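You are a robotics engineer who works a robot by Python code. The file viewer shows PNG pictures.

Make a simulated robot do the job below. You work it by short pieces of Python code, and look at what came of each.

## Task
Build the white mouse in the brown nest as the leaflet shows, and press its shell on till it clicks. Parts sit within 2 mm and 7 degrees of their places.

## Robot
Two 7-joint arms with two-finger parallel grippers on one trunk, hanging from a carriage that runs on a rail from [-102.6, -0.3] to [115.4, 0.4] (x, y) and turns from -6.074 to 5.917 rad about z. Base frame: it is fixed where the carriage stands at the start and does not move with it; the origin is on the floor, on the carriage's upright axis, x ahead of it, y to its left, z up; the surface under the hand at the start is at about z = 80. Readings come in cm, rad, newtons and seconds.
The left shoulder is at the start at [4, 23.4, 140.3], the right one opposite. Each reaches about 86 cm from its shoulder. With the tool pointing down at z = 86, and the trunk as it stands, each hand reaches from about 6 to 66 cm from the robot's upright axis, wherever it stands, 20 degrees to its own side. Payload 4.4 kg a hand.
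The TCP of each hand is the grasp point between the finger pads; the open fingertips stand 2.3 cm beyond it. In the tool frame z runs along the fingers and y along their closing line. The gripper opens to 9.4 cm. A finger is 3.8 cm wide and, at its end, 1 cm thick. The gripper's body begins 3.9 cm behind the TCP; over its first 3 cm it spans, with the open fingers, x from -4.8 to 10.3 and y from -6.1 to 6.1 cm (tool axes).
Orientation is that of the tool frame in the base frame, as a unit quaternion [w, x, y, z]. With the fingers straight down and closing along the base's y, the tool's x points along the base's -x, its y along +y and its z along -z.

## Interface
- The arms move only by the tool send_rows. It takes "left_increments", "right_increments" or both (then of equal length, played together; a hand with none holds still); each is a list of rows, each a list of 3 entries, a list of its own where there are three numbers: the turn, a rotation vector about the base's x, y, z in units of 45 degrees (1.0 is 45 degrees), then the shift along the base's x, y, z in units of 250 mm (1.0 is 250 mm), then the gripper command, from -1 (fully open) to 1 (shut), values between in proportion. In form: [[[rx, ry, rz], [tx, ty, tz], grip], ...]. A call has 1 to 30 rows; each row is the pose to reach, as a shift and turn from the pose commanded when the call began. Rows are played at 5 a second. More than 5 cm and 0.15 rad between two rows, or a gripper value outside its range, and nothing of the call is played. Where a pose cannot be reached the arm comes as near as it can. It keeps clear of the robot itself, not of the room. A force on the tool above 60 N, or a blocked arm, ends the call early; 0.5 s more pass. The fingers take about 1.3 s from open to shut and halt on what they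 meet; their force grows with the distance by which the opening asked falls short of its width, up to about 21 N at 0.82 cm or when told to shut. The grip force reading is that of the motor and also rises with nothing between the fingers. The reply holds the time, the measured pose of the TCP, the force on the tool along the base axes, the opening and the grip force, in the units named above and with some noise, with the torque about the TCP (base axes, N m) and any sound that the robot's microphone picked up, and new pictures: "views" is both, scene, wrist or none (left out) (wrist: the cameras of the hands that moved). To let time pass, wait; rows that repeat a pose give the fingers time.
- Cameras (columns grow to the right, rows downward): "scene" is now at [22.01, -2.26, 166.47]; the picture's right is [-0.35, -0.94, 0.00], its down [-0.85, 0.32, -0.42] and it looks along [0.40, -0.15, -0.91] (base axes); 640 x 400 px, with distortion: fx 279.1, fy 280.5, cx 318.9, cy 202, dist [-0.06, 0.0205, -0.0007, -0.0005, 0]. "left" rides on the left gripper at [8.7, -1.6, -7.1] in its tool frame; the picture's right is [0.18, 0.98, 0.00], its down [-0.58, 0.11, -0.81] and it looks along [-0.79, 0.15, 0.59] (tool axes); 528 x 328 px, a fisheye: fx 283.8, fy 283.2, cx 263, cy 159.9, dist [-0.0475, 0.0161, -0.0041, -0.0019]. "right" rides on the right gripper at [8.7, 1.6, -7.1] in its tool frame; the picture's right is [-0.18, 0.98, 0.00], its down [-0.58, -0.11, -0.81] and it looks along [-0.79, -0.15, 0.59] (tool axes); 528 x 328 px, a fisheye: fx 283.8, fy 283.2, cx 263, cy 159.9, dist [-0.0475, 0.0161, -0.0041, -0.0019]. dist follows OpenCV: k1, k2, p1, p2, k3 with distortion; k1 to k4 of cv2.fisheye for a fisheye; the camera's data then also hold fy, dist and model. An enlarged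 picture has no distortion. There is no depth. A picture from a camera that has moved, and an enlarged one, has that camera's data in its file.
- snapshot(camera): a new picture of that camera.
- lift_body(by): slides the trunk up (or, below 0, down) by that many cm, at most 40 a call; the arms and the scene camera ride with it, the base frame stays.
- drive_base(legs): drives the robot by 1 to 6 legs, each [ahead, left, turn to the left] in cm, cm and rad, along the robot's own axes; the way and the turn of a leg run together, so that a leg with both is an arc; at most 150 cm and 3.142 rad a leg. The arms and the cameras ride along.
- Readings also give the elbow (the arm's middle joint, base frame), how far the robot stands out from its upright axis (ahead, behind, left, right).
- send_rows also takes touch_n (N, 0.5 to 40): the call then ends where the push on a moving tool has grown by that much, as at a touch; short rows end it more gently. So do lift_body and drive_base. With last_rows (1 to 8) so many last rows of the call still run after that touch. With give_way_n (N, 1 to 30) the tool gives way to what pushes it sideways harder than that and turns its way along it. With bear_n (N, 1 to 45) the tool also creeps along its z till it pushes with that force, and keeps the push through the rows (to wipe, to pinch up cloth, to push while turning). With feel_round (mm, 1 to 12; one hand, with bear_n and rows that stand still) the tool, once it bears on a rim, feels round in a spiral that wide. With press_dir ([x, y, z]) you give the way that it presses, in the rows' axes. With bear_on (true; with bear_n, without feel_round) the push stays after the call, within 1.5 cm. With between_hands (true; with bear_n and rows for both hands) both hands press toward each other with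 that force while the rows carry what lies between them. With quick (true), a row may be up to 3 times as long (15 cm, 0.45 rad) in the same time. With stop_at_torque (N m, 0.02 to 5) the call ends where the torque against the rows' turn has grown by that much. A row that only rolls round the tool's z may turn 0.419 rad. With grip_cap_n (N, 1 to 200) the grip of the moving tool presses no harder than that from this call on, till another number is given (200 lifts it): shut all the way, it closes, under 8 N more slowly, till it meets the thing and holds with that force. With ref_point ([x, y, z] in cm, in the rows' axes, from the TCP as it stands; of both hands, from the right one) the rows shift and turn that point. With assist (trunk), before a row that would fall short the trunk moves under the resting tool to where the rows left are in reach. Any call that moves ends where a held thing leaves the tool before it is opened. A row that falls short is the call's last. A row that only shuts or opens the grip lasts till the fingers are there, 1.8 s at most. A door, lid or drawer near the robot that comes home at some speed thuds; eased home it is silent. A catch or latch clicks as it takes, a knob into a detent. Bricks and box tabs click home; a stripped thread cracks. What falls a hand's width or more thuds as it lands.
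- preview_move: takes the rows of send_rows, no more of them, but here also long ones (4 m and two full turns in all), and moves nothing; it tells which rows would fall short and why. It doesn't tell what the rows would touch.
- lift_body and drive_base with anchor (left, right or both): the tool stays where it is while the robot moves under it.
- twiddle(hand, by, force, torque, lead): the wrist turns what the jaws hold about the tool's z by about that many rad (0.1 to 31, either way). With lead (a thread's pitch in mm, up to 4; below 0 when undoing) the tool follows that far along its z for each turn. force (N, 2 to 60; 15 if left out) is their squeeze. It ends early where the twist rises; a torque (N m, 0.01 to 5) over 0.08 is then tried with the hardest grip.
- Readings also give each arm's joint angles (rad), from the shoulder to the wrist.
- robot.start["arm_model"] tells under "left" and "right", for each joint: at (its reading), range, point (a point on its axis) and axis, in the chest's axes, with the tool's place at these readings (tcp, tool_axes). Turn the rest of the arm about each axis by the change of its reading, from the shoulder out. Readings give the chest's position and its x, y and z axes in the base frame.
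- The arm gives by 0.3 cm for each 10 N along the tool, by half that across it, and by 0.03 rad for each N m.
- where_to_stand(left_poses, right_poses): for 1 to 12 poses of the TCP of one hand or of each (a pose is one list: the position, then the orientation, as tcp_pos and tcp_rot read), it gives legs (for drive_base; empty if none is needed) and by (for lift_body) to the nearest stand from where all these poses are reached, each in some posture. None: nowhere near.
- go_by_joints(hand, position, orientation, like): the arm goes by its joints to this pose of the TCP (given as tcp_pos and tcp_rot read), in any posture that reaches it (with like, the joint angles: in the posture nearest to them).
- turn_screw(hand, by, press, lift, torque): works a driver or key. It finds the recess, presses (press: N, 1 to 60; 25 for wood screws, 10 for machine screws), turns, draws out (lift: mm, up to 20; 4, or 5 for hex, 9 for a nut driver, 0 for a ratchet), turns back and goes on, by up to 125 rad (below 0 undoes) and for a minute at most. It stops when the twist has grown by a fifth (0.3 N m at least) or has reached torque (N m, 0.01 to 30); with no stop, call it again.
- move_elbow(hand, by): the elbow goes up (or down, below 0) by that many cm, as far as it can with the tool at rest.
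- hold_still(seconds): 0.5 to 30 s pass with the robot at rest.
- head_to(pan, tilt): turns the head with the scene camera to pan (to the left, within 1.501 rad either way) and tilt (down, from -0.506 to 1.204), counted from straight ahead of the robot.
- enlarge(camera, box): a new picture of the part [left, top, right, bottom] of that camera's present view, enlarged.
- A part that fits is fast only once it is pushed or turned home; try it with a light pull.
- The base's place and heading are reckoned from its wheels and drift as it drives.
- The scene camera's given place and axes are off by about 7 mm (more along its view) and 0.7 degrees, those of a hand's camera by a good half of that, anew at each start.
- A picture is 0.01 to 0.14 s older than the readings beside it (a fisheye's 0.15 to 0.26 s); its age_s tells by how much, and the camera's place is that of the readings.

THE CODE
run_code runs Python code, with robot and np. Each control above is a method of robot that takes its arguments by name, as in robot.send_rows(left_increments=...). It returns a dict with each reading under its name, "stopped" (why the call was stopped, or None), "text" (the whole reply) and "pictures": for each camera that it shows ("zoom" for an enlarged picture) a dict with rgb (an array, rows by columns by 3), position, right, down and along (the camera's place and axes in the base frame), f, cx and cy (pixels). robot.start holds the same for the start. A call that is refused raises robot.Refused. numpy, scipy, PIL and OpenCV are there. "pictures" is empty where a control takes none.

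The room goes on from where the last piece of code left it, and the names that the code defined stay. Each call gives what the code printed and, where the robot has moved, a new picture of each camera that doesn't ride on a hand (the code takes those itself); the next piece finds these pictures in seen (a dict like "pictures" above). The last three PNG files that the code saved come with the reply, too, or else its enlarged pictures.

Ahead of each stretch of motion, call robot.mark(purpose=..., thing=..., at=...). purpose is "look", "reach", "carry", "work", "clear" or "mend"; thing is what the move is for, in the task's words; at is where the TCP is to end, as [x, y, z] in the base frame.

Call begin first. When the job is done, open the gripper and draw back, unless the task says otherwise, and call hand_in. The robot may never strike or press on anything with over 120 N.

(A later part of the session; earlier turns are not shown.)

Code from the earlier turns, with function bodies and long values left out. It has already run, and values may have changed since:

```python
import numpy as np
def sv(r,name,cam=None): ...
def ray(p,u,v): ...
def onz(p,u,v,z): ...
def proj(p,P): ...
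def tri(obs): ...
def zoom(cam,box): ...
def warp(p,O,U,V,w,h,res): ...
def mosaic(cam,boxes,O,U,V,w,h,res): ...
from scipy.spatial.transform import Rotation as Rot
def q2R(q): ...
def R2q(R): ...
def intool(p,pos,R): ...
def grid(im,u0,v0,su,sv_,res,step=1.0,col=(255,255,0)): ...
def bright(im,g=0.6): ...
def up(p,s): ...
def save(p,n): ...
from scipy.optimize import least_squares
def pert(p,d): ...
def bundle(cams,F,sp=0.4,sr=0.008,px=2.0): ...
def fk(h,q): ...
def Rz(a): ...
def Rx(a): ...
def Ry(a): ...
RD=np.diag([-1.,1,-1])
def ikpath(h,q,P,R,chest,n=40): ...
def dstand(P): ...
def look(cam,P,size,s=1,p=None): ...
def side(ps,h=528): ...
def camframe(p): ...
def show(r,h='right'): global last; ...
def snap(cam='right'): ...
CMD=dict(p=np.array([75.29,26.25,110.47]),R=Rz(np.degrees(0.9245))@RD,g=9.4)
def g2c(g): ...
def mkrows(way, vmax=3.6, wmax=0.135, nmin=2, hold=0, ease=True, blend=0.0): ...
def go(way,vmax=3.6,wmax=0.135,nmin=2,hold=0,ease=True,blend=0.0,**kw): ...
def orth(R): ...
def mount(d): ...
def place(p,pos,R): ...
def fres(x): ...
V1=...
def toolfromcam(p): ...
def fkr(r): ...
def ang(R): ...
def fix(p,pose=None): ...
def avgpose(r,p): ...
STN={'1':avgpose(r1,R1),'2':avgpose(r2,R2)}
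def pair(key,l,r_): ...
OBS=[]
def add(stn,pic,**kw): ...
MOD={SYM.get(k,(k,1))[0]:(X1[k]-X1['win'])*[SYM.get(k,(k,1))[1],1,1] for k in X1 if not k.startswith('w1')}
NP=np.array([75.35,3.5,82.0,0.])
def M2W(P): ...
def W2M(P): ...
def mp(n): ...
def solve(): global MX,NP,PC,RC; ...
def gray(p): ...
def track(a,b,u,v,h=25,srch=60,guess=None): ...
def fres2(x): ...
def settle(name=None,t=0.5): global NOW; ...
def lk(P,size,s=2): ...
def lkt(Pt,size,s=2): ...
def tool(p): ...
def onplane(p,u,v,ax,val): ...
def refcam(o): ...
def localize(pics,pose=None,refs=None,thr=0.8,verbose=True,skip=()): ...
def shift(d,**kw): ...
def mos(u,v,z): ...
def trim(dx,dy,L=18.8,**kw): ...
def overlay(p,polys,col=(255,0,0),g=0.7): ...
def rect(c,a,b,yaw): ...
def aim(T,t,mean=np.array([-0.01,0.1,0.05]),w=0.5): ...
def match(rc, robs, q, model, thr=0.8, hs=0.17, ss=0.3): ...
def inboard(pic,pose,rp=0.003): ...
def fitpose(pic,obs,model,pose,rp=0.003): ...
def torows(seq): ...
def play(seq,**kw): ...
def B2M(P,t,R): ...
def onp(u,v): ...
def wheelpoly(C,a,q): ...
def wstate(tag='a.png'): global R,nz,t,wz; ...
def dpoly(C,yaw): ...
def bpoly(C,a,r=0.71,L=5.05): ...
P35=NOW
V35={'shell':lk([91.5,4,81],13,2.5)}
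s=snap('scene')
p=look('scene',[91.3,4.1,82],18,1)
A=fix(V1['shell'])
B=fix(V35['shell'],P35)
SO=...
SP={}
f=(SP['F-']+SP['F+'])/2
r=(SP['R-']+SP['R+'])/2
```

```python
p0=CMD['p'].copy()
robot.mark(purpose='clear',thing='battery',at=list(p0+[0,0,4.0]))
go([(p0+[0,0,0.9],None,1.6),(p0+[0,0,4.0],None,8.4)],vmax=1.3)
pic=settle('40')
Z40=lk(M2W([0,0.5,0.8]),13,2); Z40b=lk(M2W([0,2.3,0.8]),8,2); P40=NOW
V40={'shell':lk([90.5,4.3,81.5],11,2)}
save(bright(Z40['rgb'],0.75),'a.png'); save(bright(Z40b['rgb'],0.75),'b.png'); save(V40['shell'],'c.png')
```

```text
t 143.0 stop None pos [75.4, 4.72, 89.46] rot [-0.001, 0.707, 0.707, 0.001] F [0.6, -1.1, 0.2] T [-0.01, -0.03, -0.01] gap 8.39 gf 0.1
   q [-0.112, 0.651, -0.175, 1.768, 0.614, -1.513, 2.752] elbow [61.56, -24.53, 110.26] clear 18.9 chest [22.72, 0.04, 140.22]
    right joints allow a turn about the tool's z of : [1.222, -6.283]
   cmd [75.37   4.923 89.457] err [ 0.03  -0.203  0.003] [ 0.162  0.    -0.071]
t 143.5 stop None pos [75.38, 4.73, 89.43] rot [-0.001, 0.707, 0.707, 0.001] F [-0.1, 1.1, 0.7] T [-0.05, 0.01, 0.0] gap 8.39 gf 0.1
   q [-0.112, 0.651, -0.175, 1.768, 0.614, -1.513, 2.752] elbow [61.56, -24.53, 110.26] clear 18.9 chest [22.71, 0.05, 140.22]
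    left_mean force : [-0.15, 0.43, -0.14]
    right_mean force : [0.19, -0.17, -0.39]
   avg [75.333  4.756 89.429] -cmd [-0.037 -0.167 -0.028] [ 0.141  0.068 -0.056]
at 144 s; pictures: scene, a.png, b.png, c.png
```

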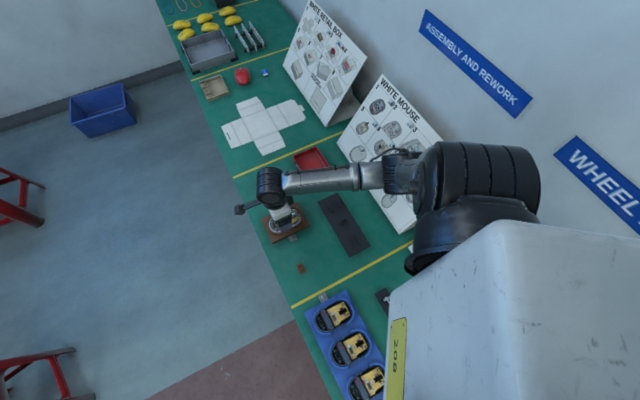

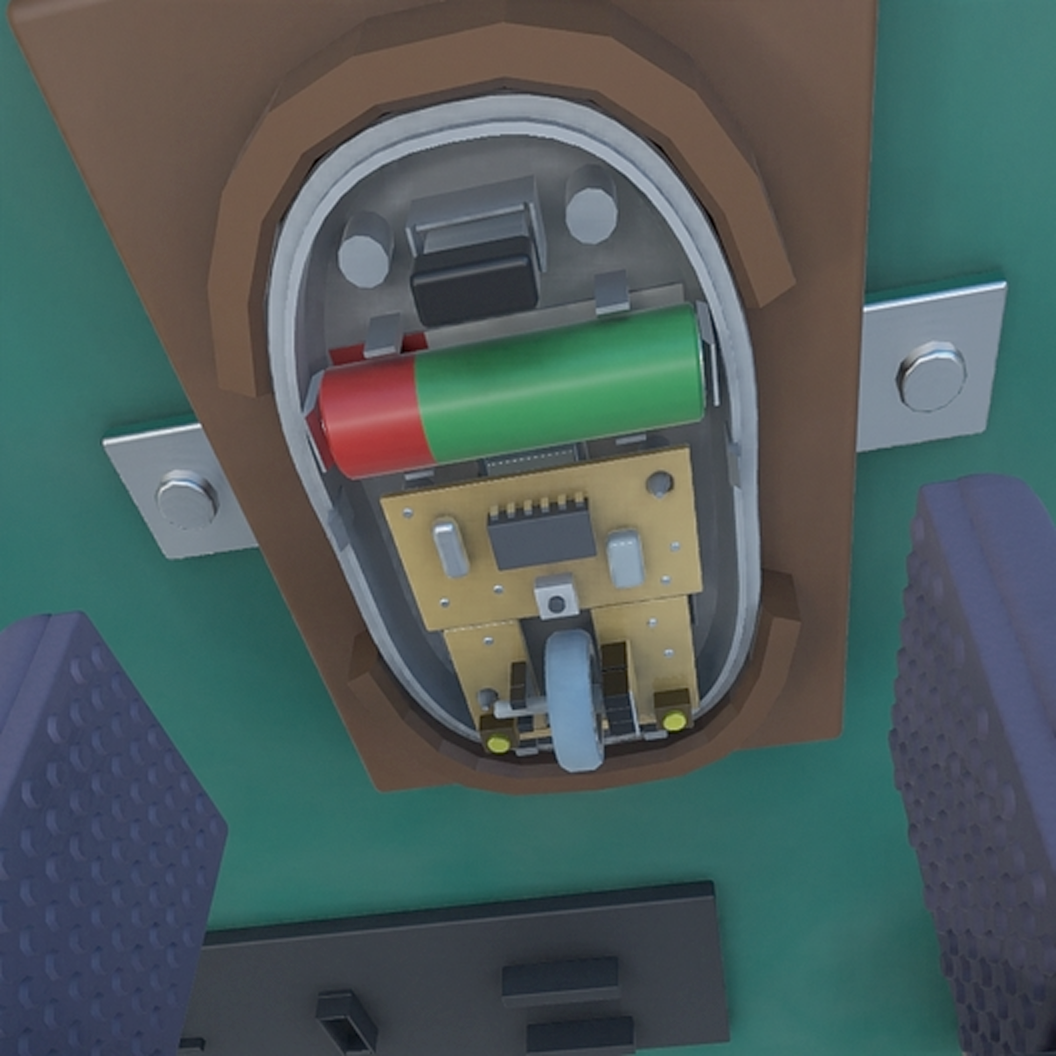

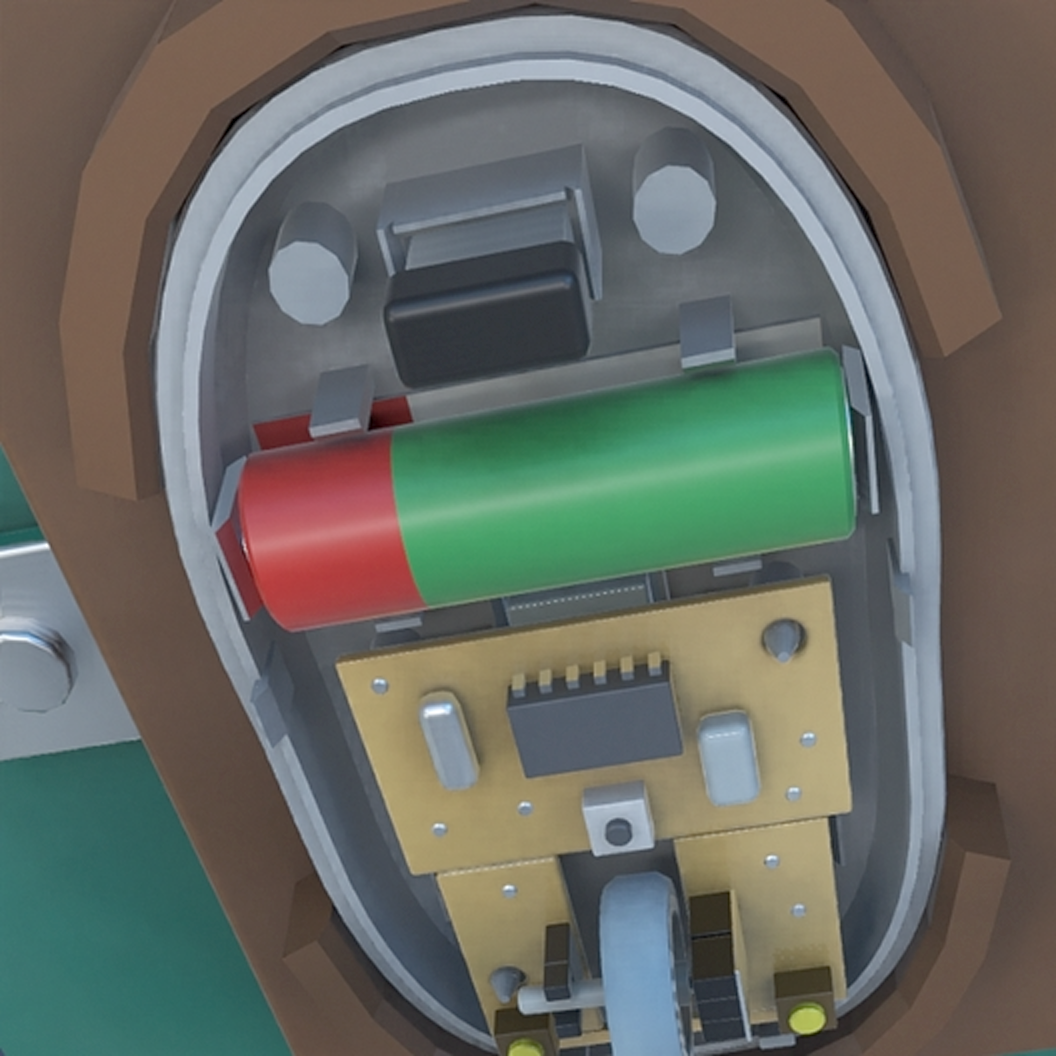

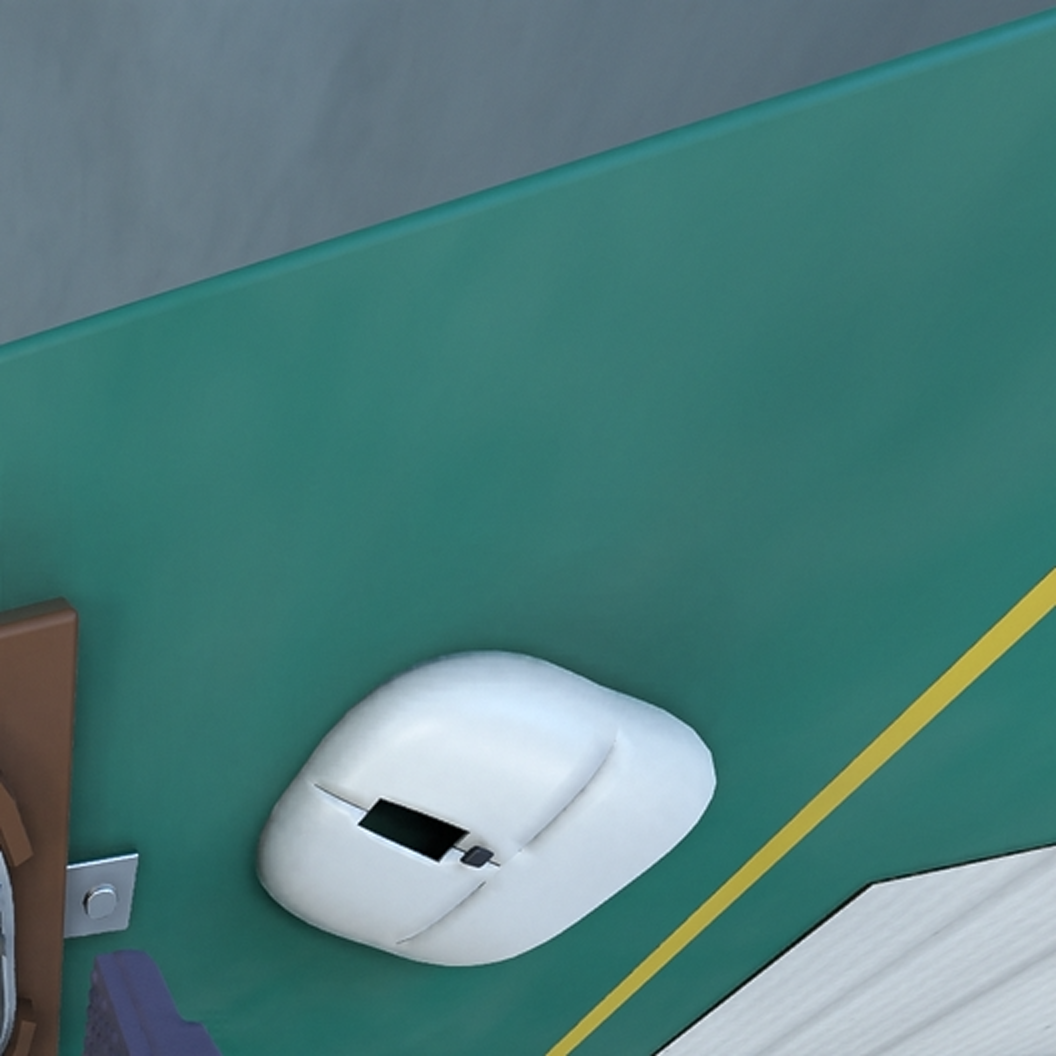

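```python
try:
    E40=localize([Z40],refs=['35'])
except Exception as e: print(e); E40=P40
q=fix(Z40,E40)
print([ (o[0],o[1]['rgb'].shape) for o in OBS if o[2]=='nwFRtop'])
Rp=Rz(-23.9)@RD
for z in (87.0,82.6):
    seq=mkrows([([91.3,3.9,z],Rp,8.4)])
    print(robot.preview_move(right_increments=torows(seq))['text'][:500])
```

```text
loc 9 / 10 ['bpostR', 'dRR', 'dRL', 'yl', 'yr', 'rv2', 'rv3', 'rv4', 'rv5'] rms 0.68 d [ 0.029  0.024 -0.027] [0.097 0.    0.003] M [-0.008  1.137  7.596] ang [ 0.239  0.068 -0.053]
[('S', (794, 1280, 3)), ('R', (1056, 1056, 3)), ('L', (1056, 1056, 3)), ('1', (1056, 1056, 3)), ('3', (1320, 1320, 3)), ('7', (1320, 1320, 3)), ('13', (1320, 1320, 3)), ('26', (1320, 1320, 3)), ('22', (1320, 1320, 3))]
every row is in reach
every row is in reach
at 144 s; pictures: scene
```

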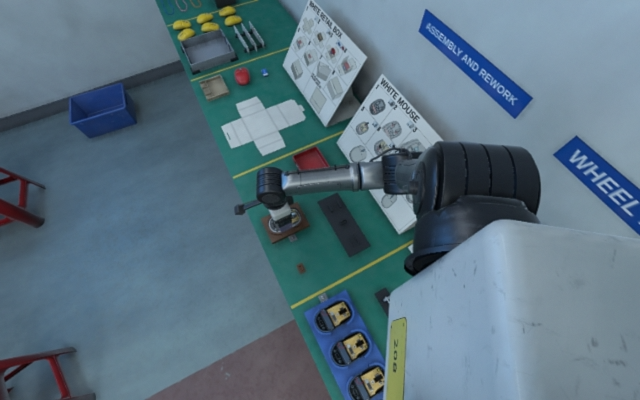

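```python
q=fix(Z40b,E40)
ax=Rz(NP[3])@np.array([1.,0,0])
im=overlay(q,bpoly(M2W([0,2.09,0.74]),-ax)+wheelpoly(M2W([0.0,-2.94,1.52]),ax,q))
save(im,'a.png')
RI={o[0]:o for o in OBS if o[2]=='nwFRtop'}
save(bright(RI['3'][1]['rgb'],0.7),'b.png'); save(bright(RI['26'][1]['rgb'],0.7),'c.png')
for k,o in RI.items(): print(k,W2M(refcam(o)['position']))
```

```text
S [-53.369  -5.218  84.354]
R [-31.513 -27.692  35.491]
L [-27.831  16.893  40.517]
1 [ -7.967 -13.106  16.132]
3 [ -3.56  -10.366  10.641]
7 [ -0.36  -10.144  10.585]
13 [-1.97  -9.217 10.574]
26 [-0.992 -2.963 16.704]
22 [ -1.821 -10.019  12.888]
at 144 s; pictures: a.png, b.png, c.png
```

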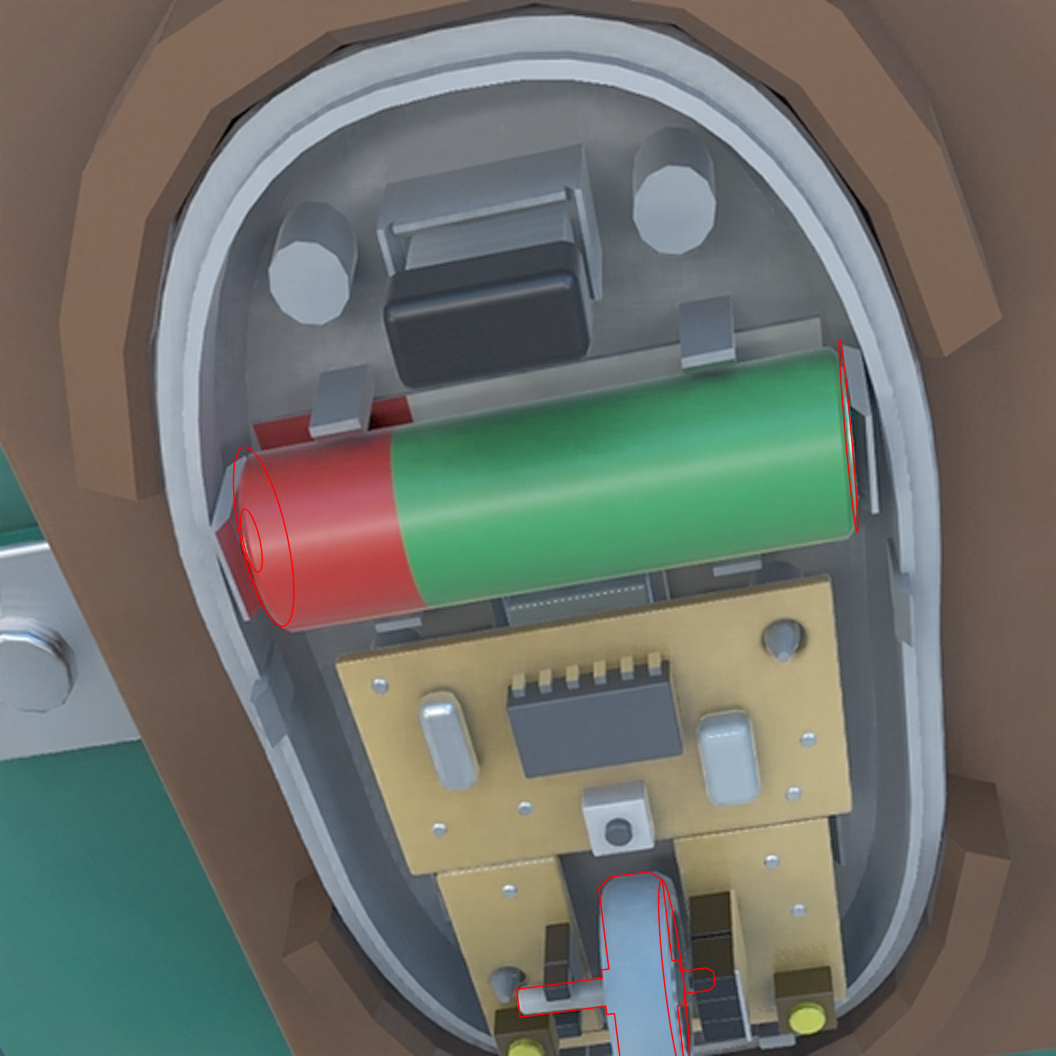

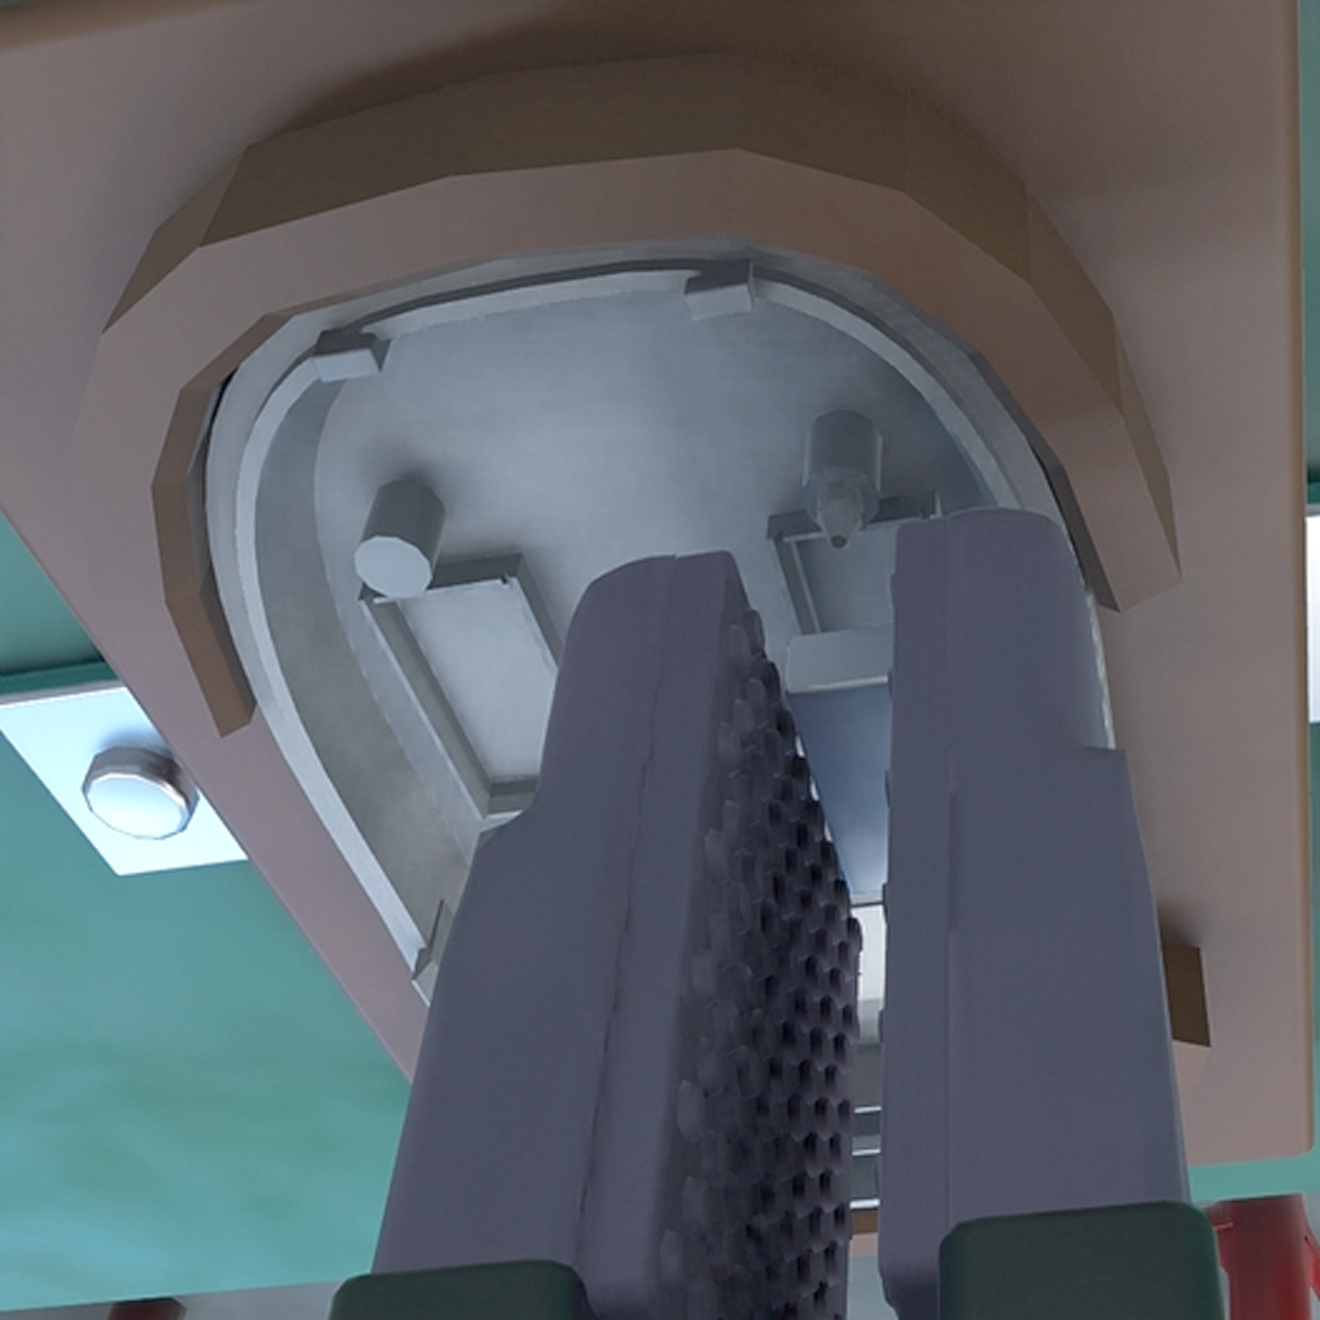

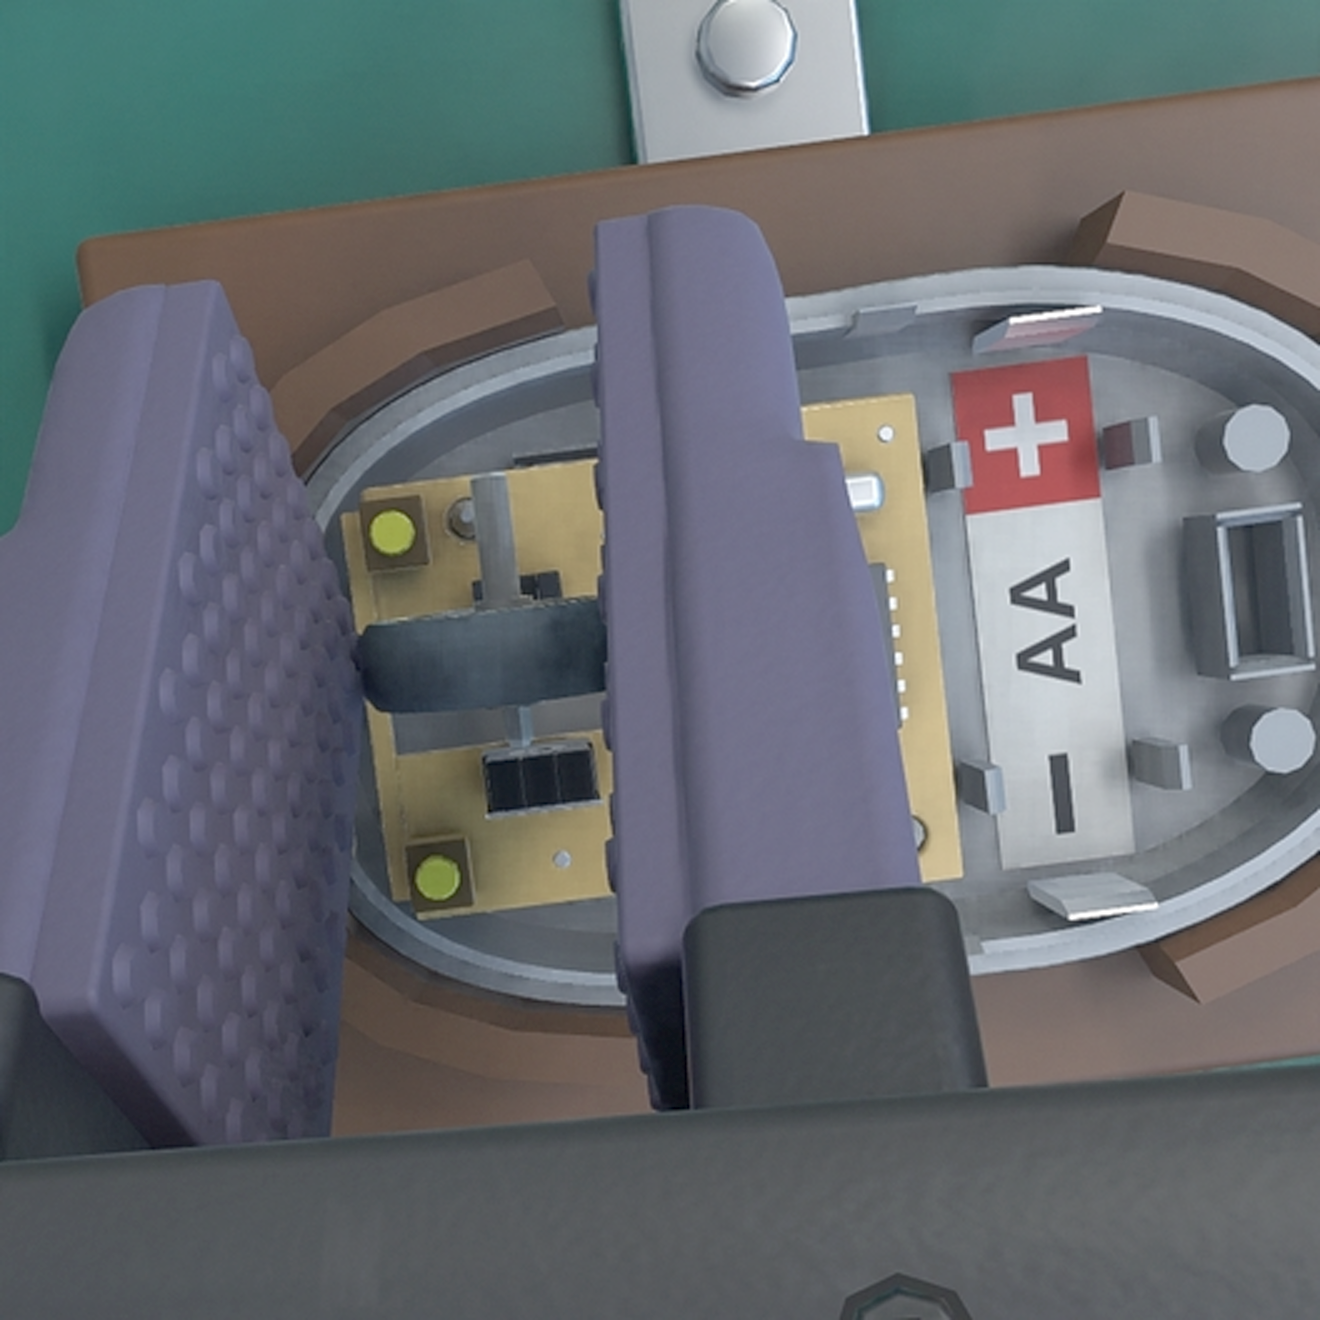

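```python
Rp=Rz(-23.9)@RD
robot.mark(purpose='reach',thing='white shell',at=[91.3,3.9,82.6])
go([([91.3,3.9,87.2],Rp,8.8)])
pic=settle('41'); P41=NOW
V41={'all':lk([90.9,4.1,81.2],13,2),'slot':lk([88.7,5.05,82.1],5,2)}
save(up(pic,2),'a.png'); save(V41['all'],'b.png'); save(V41['slot'],'c.png')
```

```text
t 146.1 stop None pos [91.45, 3.82, 87.16] rot [-0.002, 0.206, 0.978, 0.0] F [-0.6, -0.1, -0.5] T [-0.01, 0.0, -0.01] gap 8.71 gf 0.0
   q [0.269, 0.801, -0.419, 1.164, 0.895, -1.267, 1.314] elbow [70.88, -18.39, 114.95] clear 26.5 chest [22.7, 0.05, 140.22]
    right joints allow a turn about the tool's z of : [2.967, -4.363]
   cmd [91.3  3.9 87.2] err [ 0.15 -0.08 -0.04] [0.047 0.224 0.111]
t 146.6 stop None pos [91.45, 3.84, 87.18] rot [-0.001, 0.207, 0.978, 0.001] F [0.1, 0.0, -0.4] T [0.01, 0.03, -0.04] gap 8.71 gf 0.0
   q [0.267, 0.801, -0.419, 1.166, 0.894, -1.267, 1.318] elbow [70.88, -18.39, 114.95] clear 26.5 chest [22.71, 0.05, 140.22]
    left_mean force : [0.04, -0.23, 0.12]
    right_mean force : [-0.2, 0.05, 0.03]
   avg [91.331  3.739 87.144] -cmd [ 0.031 -0.161 -0.056] [ 0.1    0.236 -0.042]
at 147 s; pictures: scene, a.png, b.png, c.png
```

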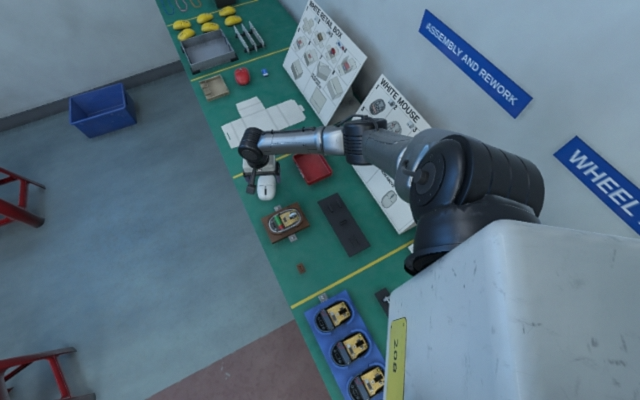

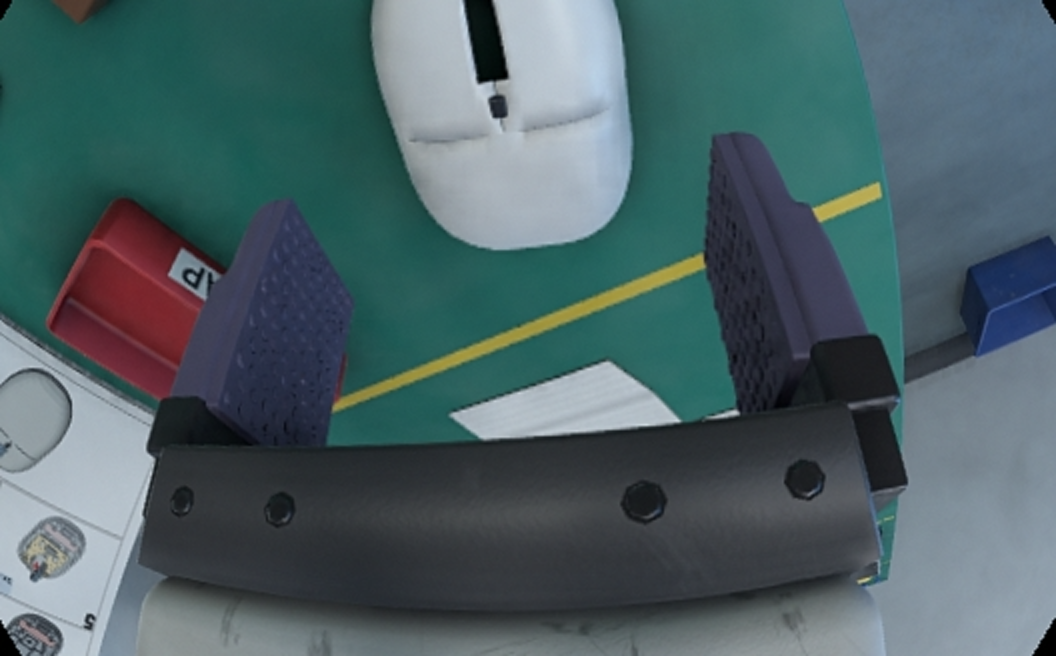

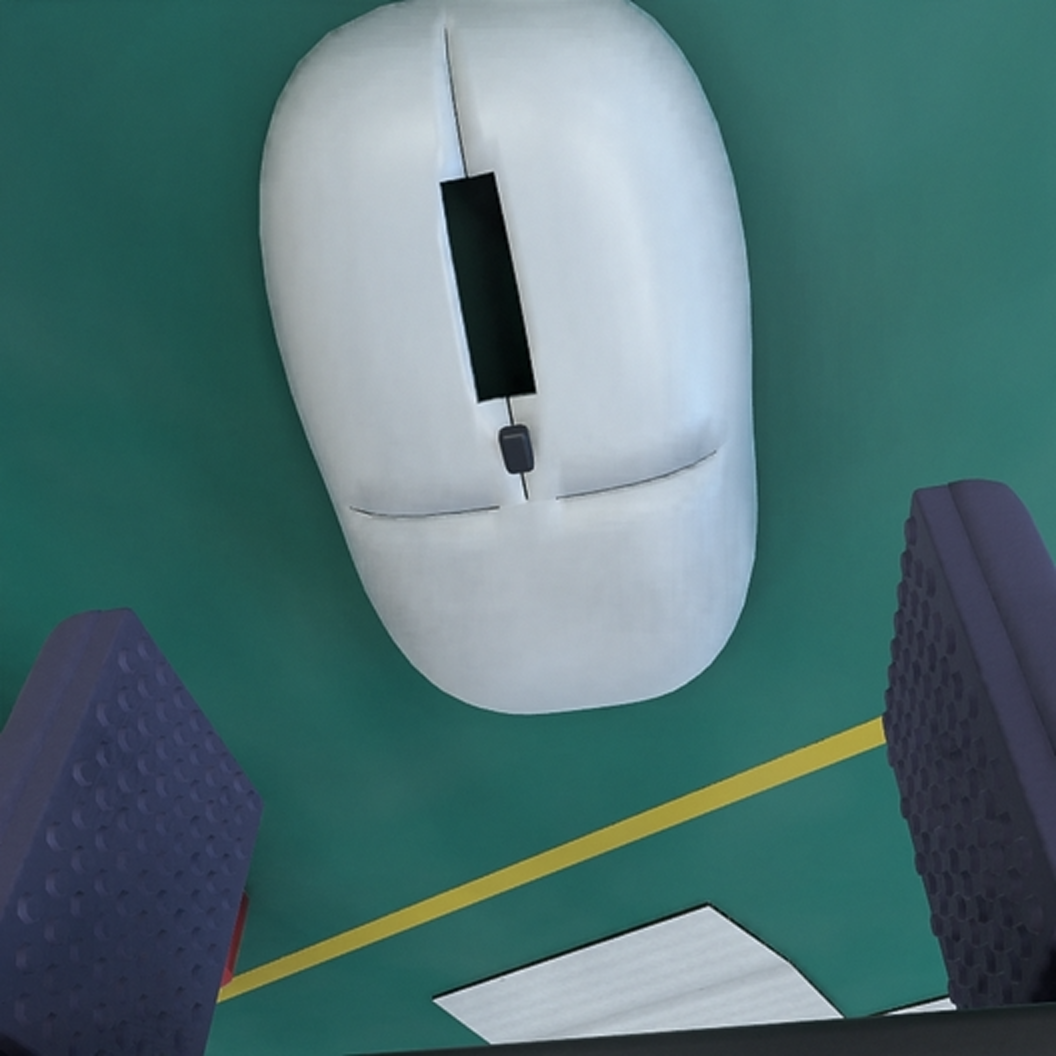

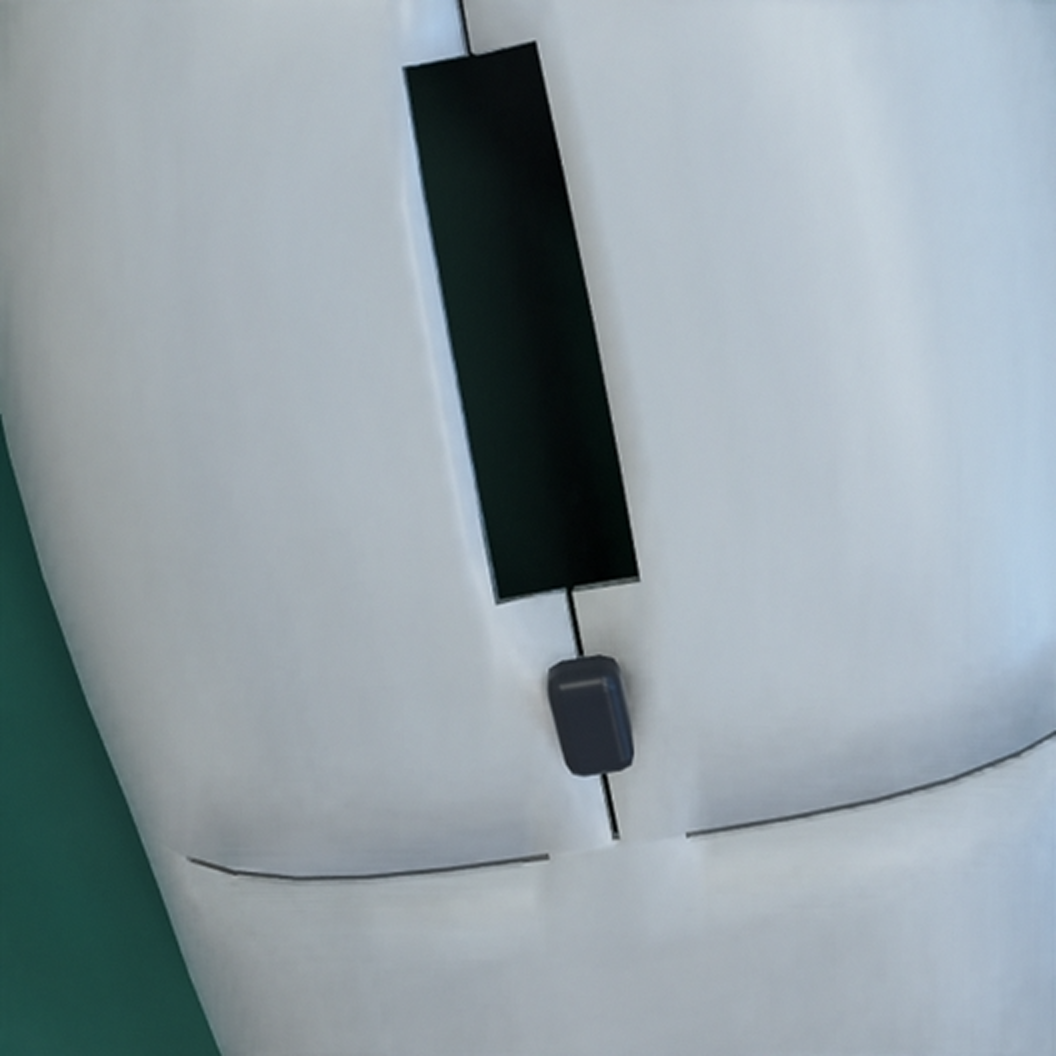

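```python
snap('scene'); SS=look('scene',[91.0,4.1,81.5],13,2); SN=look('scene',M2W([0,0,0.5]),14,2)
VW={'1':(V1['shell'],toolfromcam(V1['shell'])),'35':(V35['shell'],P35),'40':(V40['shell'],E40),'41':(V41['slot'],P41),'41a':(V41['all'],P41)}
SOB=[('1','F-',639,490),('1','F+',645,505),('1','R-',521,491),('1','R+',529,511),
('35','F-',593,1035),('35','F+',624,1006),('35','R-',696,1082),('35','R+',737,1048),('35','C',772,1088),('35','I-',749,1107),('35','N',538,984),('35','O-',633,1168),
('40','F+',379,798),('40','F-',358,823),('40','R-',438,863),('40','R+',471,831),('40','C',500,865),('40','N',315,785),('40','I-',485,881),('40','O-',399,942),
('41','F-',402,67),('41','F+',537,41),('41','R-',496,604),('41','R+',640,581),('41','C',616,839),('41','I-',549,857),('41','I+',686,835),('41','O-',188,858),('41a','O+',717,451),('41a','N',446,28)]
# shell frame S: y to the rear, x = '-' side sign ; origin under slot centre on table
def smodel(v):
    w,l,zf,zr,yc,zc,xi,zi,xo,yo,zo,yn,zn=v
    return {'F-':[w,-l,zf],'F+':[-w,-l,zf],'R-':[w,l,zr],'R+':[-w,l,zr],'C':[0,yc,zc],'I-':[xi,yc,zi],'I+':[-xi,yc,zi],'O-':[xo,yo,zo],'O+':[-xo,yo,zo],'N':[0,yn,zn]}
v0=[.33,1.15,1.7,2.35,2.5,2.5,.35,2.5,2.4,2.5,1.6,-2.3,0.8]
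keys=['1','35','40','41']
def scam(x,k):
    i=keys.index(k.rstrip('a')); d=x[16+6*i:22+6*i]; pic,ps=VW[k]
    return fix(pic,(ps[0]+d[:3],Rot.from_rotvec(d[3:]).as_matrix()@ps[1]))
def srs(x):
    m=smodel(x[3:16]); R=Rz(x[2]); r=[]
    for k,n,u,v in SOB:
        r+=list((proj(scam(x,k),np.array([x[0],x[1],80.05])+R@m[n])[0]-[u,v])/(1.0 if n[0] in 'FRC' else 2.0))
    for i in range(4):
        d=x[16+6*i:22+6*i]; r+=list(d[:3]/(0.04 if i in(1,2) else 0.1))+list(d[3:]/0.003)
    return np.array(r)
so=least_squares(srs,np.r_[88.41,5.17,-113.9,v0,np.zeros(24)],loss='soft_l1',x_scale='jac'); SX=so.x
print(SX[:3]); SM={k:np.array(v) for k,v in smodel(SX[3:16]).items()}; print(SM); print(SX[16:].reshape(4,6)); print(np.round(so.fun[:-24].reshape(-1,2),1).tolist())
save(SS,'a.png'); save(SN,'b.png')
```

```text
[  88.334    5.167 -114.197]
{'F-': array([ 0.326, -1.084,  1.6  ]), 'F+': array([-0.326, -1.084,  1.6  ]), 'R-': array([0.326, 1.084, 2.317]), 'R+': array([-0.326,  1.084,  2.317]), 'C': array([0.   , 2.358, 2.562]), 'I-': array([0.381, 2.358, 2.624]), 'I+': array([-0.381,  2.358,  2.624]), 'O-': array([2.474, 2.317, 2.192]), 'O+': array([-2.474,  2.317,  2.192]), 'N': array([ 0.   , -2.171,  0.69 ])}
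[[-0.047  0.025 -0.112 -0.001  0.002  0.001]
 [-0.006  0.002 -0.001  0.    -0.    -0.001]
 [ 0.01  -0.004  0.017 -0.    -0.002 -0.001]
 [ 0.02  -0.014 -0.016 -0.     0.001  0.001]]
[[-1.4, -1.8], [0.2, 0.5], [-0.2, 1.5], [2.2, -0.6], [-1.6, 0.6], [1.0, -1.7], [0.7, -1.1], [-2.0, 3.7], [0.1, 0.4], [1.1, -0.4], [0.8, -0.5], [-1.8, 0.4], [1.7, -1.2], [-1.4, 2.1], [3.0, -2.5], [-2.6, 2.6], [0.3, -0.0], [0.2, -0.4], [0.2, 0.1], [-1.5, 0.6], [-3.9, 1.0], [1.4, -1.0], [8.4, -0.8], [-9.7, 1.3], [0.9, -0.2], [-0.6, -0.5], [-0.1, 0.2], [0.1, 0.1], [-1.8, 0.5], [-0.3, -0.1]]
at 147 s; pictures: a.png, b.png
```

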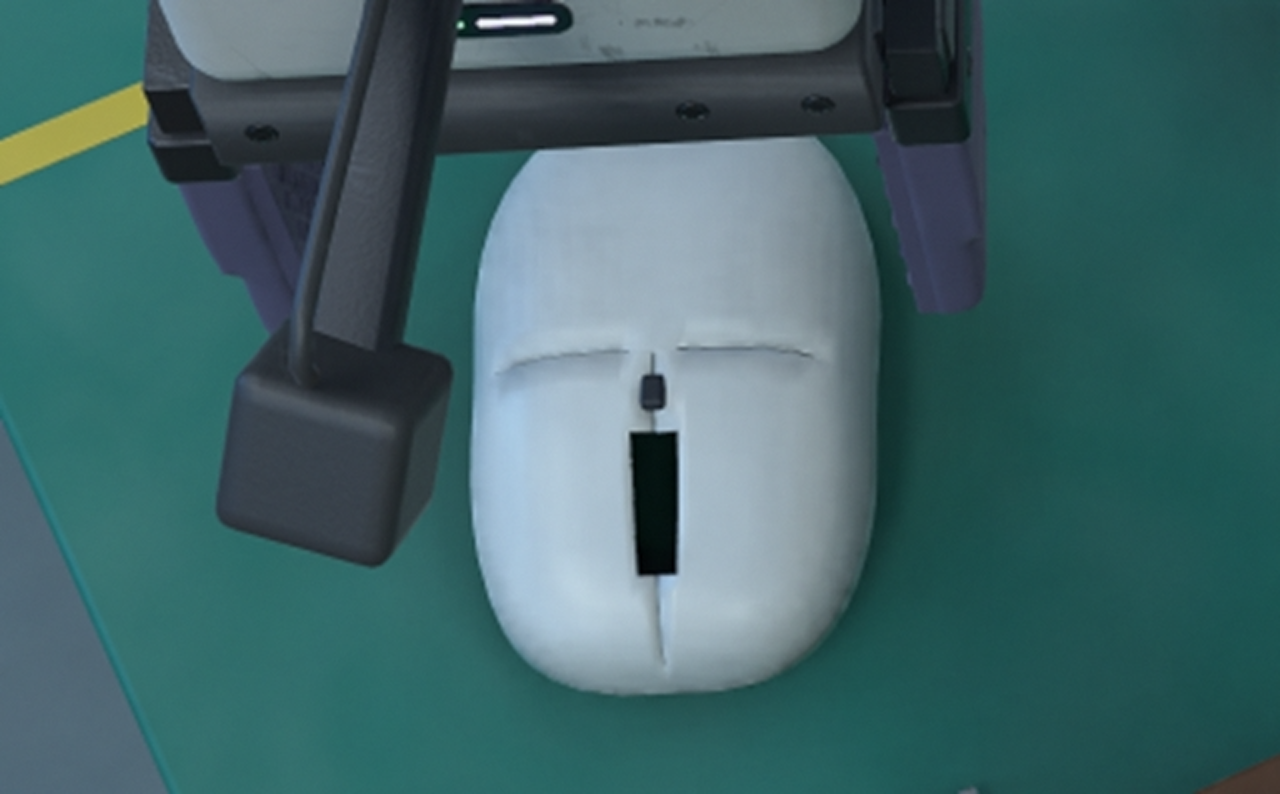

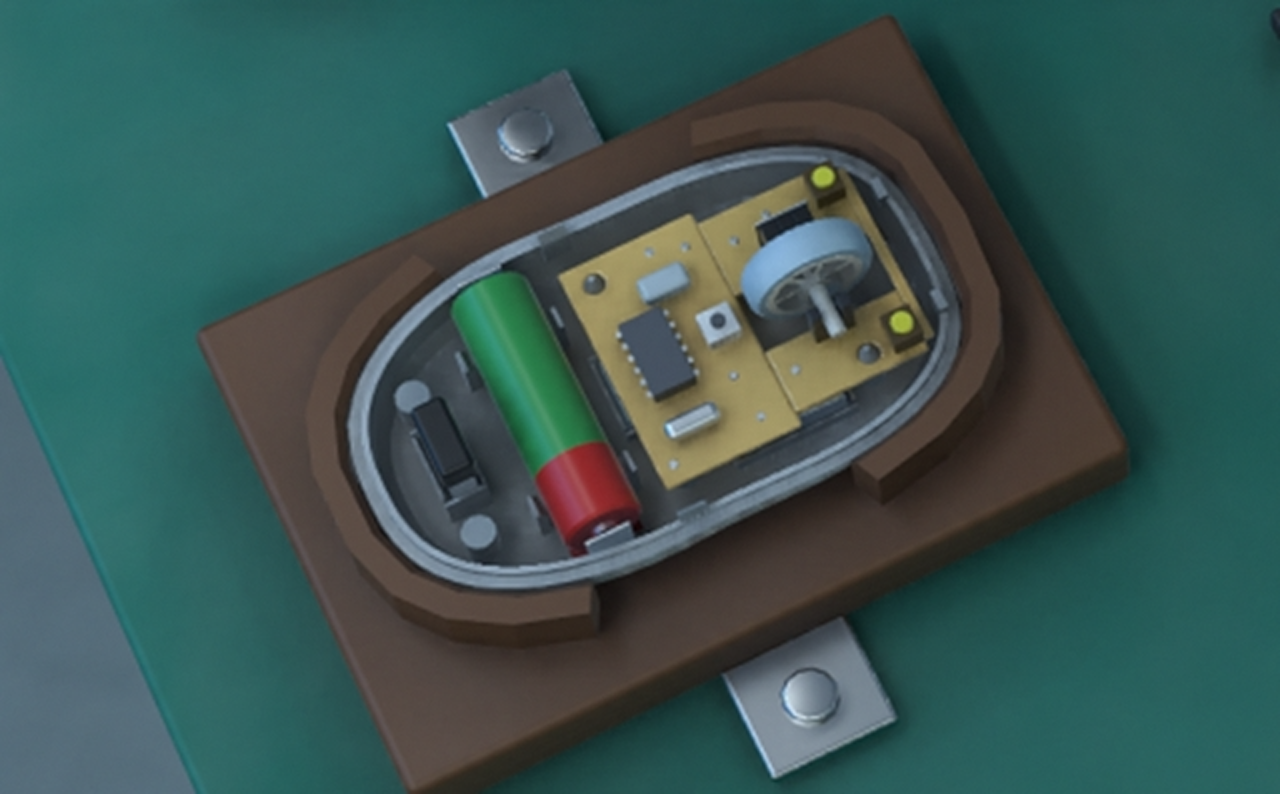

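```python
from scipy.spatial import cKDTree
C3=refcam(RI['3']); C26=refcam(RI['26']); C40=fix(Z40b,E40); C40a=fix(Z40,E40)
OUT={'40':(C40,[(530,15),(600,20),(700,52),(780,112),(850,200),(905,310),(935,420),(941,520),(941,620),(945,720),(944,820),(930,910),(450,22),(350,50),(270,105),(205,190),(168,280),(158,370),(163,470),(180,555),(220,650),(260,735),(310,850),(350,935),(400,1000)]),
'3':(C3,[(205,450),(207,520),(220,600),(250,690),(228,385),(215,415)]),
'26':(C26,[(310,490),(350,440),(420,385),(500,348),(590,325),(800,297),(900,280),(1000,266),(1100,268),(1200,298),(1300,365),(360,920),(420,960),(500,992),(600,1005),(980,973),(1100,953),(1200,918),(1300,855)])}
INN={'40':(C40,[(540,79),(620,83),(700,110),(770,165),(825,240),(868,330),(897,440),(440,92),(340,135),(270,195),(225,275),(203,370),(207,470),(908,760),(905,860),(880,950),(310,780),(350,870),(400,955),(450,1015)]),
'3':(C3,[(255,470),(258,560),(275,640),(310,725),(360,820),(420,935),(270,415),(300,388),(400,330),(480,306),(560,294),(650,286),(800,308),(860,345),(920,400),(980,480)]),
'26':(C26,[(335,515),(380,462),(440,415),(520,380),(590,364),(800,337),(940,315),(1000,305),(1130,312),(1200,340),(1280,395),(360,875),(420,925),(500,958),(600,972),(1000,938),(1180,888),(1250,850),(1310,800)])}
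TH=np.linspace(0,2*np.pi,721)
def curve(v):
    r=sum(v[k]*np.cos(k*TH) for k in range(9)); x=3.1*r*np.sin(TH); y=5.3*r*np.cos(TH); s=y/5.3
    return np.c_[x,y,v[9]+v[10]*s+v[11]*s*s+v[12]*s**3]
def cdist(uv,pts):
    pts=np.array(pts,float); _,i=cKDTree(uv[:-1]).query(pts); t=uv[(i+1)%720]-uv[(i-1)%720]; t/=np.linalg.norm(t,axis=1)[:,None]; d=pts-uv[i]
    return t[:,0]*d[:,1]-t[:,1]*d[:,0]
def MW(P): return np.asarray(P)@Rz(NP[3]).T+np.array(NP[:3])
RIM={}
for nm,D in (('inn',INN),('out',OUT)):
    def f(v):
        P=MW(curve(v)); return np.r_[np.concatenate([cdist(proj(c,P),p)/3 for c,p in D.values()]),v[5:9]/0.02,v[11:]/0.1]
    s=least_squares(f,np.r_[1,np.zeros(8),0.7,0.1,0,0],loss='soft_l1'); RIM[nm]=s.x; P=curve(s.x)
    print(nm,s.x,'rms',np.sqrt((s.fun**2).mean())); print(P[0:361:20])
for n,c in (('a.png',C40a),('b.png',C3),('c.png',C26)): save(overlay(c,[MW(curve(RIM['inn'])),MW(curve(RIM['out']))]),n)
print('mid switch',W2M(onz(C40,619,831,NP[2]+1.2)),W2M(onz(C40,619,831,NP[2]+1.1)))
```

```text
inn [ 0.988 -0.01  -0.004 -0.007 -0.052  0.009  0.005 -0.    -0.001  0.64
 -0.137 -0.171 -0.019] rms 1.2413479640905856
[[ 0.     4.918  0.351]
 [ 0.504  4.887  0.354]
 [ 1.017  4.777  0.364]
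 [ 1.535  4.545  0.385]
 [ 2.032  4.141  0.42 ]
 [ 2.46   3.529  0.468]
 [ 2.76   2.724  0.522]
 [ 2.904  1.807  0.573]
 [ 2.924  0.882  0.612]
 [ 2.895  0.     0.64 ]
 [ 2.871 -0.866  0.658]
 [ 2.837 -1.765  0.667]
 [ 2.725 -2.689  0.668]
 [ 2.476 -3.552  0.661]
 [ 2.083 -4.243  0.65 ]
 [ 1.586 -4.698  0.64 ]
 [ 1.049 -4.925  0.635]
 [ 0.516 -5.001  0.633]
 [ 0.    -5.013  0.633]]
out [ 1.082 -0.011 -0.023 -0.001 -0.046  0.005  0.014 -0.003 -0.005  0.535
  0.04  -0.042 -0.023] rms 0.86696782241707
[[ 0.     5.363  0.509]
 [ 0.55   5.333  0.509]
 [ 1.108  5.202  0.512]
 [ 1.66   4.915  0.518]
 [ 2.187  4.457  0.525]
 [ 2.664  3.822  0.533]
 [ 3.033  2.994  0.54 ]
 [ 3.227  2.008  0.543]
 [ 3.256  0.982  0.541]
 [ 3.227  0.     0.535]
 [ 3.223 -0.972  0.526]
 [ 3.202 -1.992  0.515]
 [ 3.05  -3.011  0.503]
 [ 2.716 -3.896  0.492]
 [ 2.24  -4.565  0.484]
 [ 1.696 -5.022  0.479]
 [ 1.128 -5.3    0.476]
 [ 0.561 -5.437  0.475]
 [ 0.    -5.475  0.474]]
mid switch [ 0.07  -1.157  1.2  ] [ 0.056 -1.239  1.1  ]
at 147 s; pictures: a.png, b.png, c.png
```

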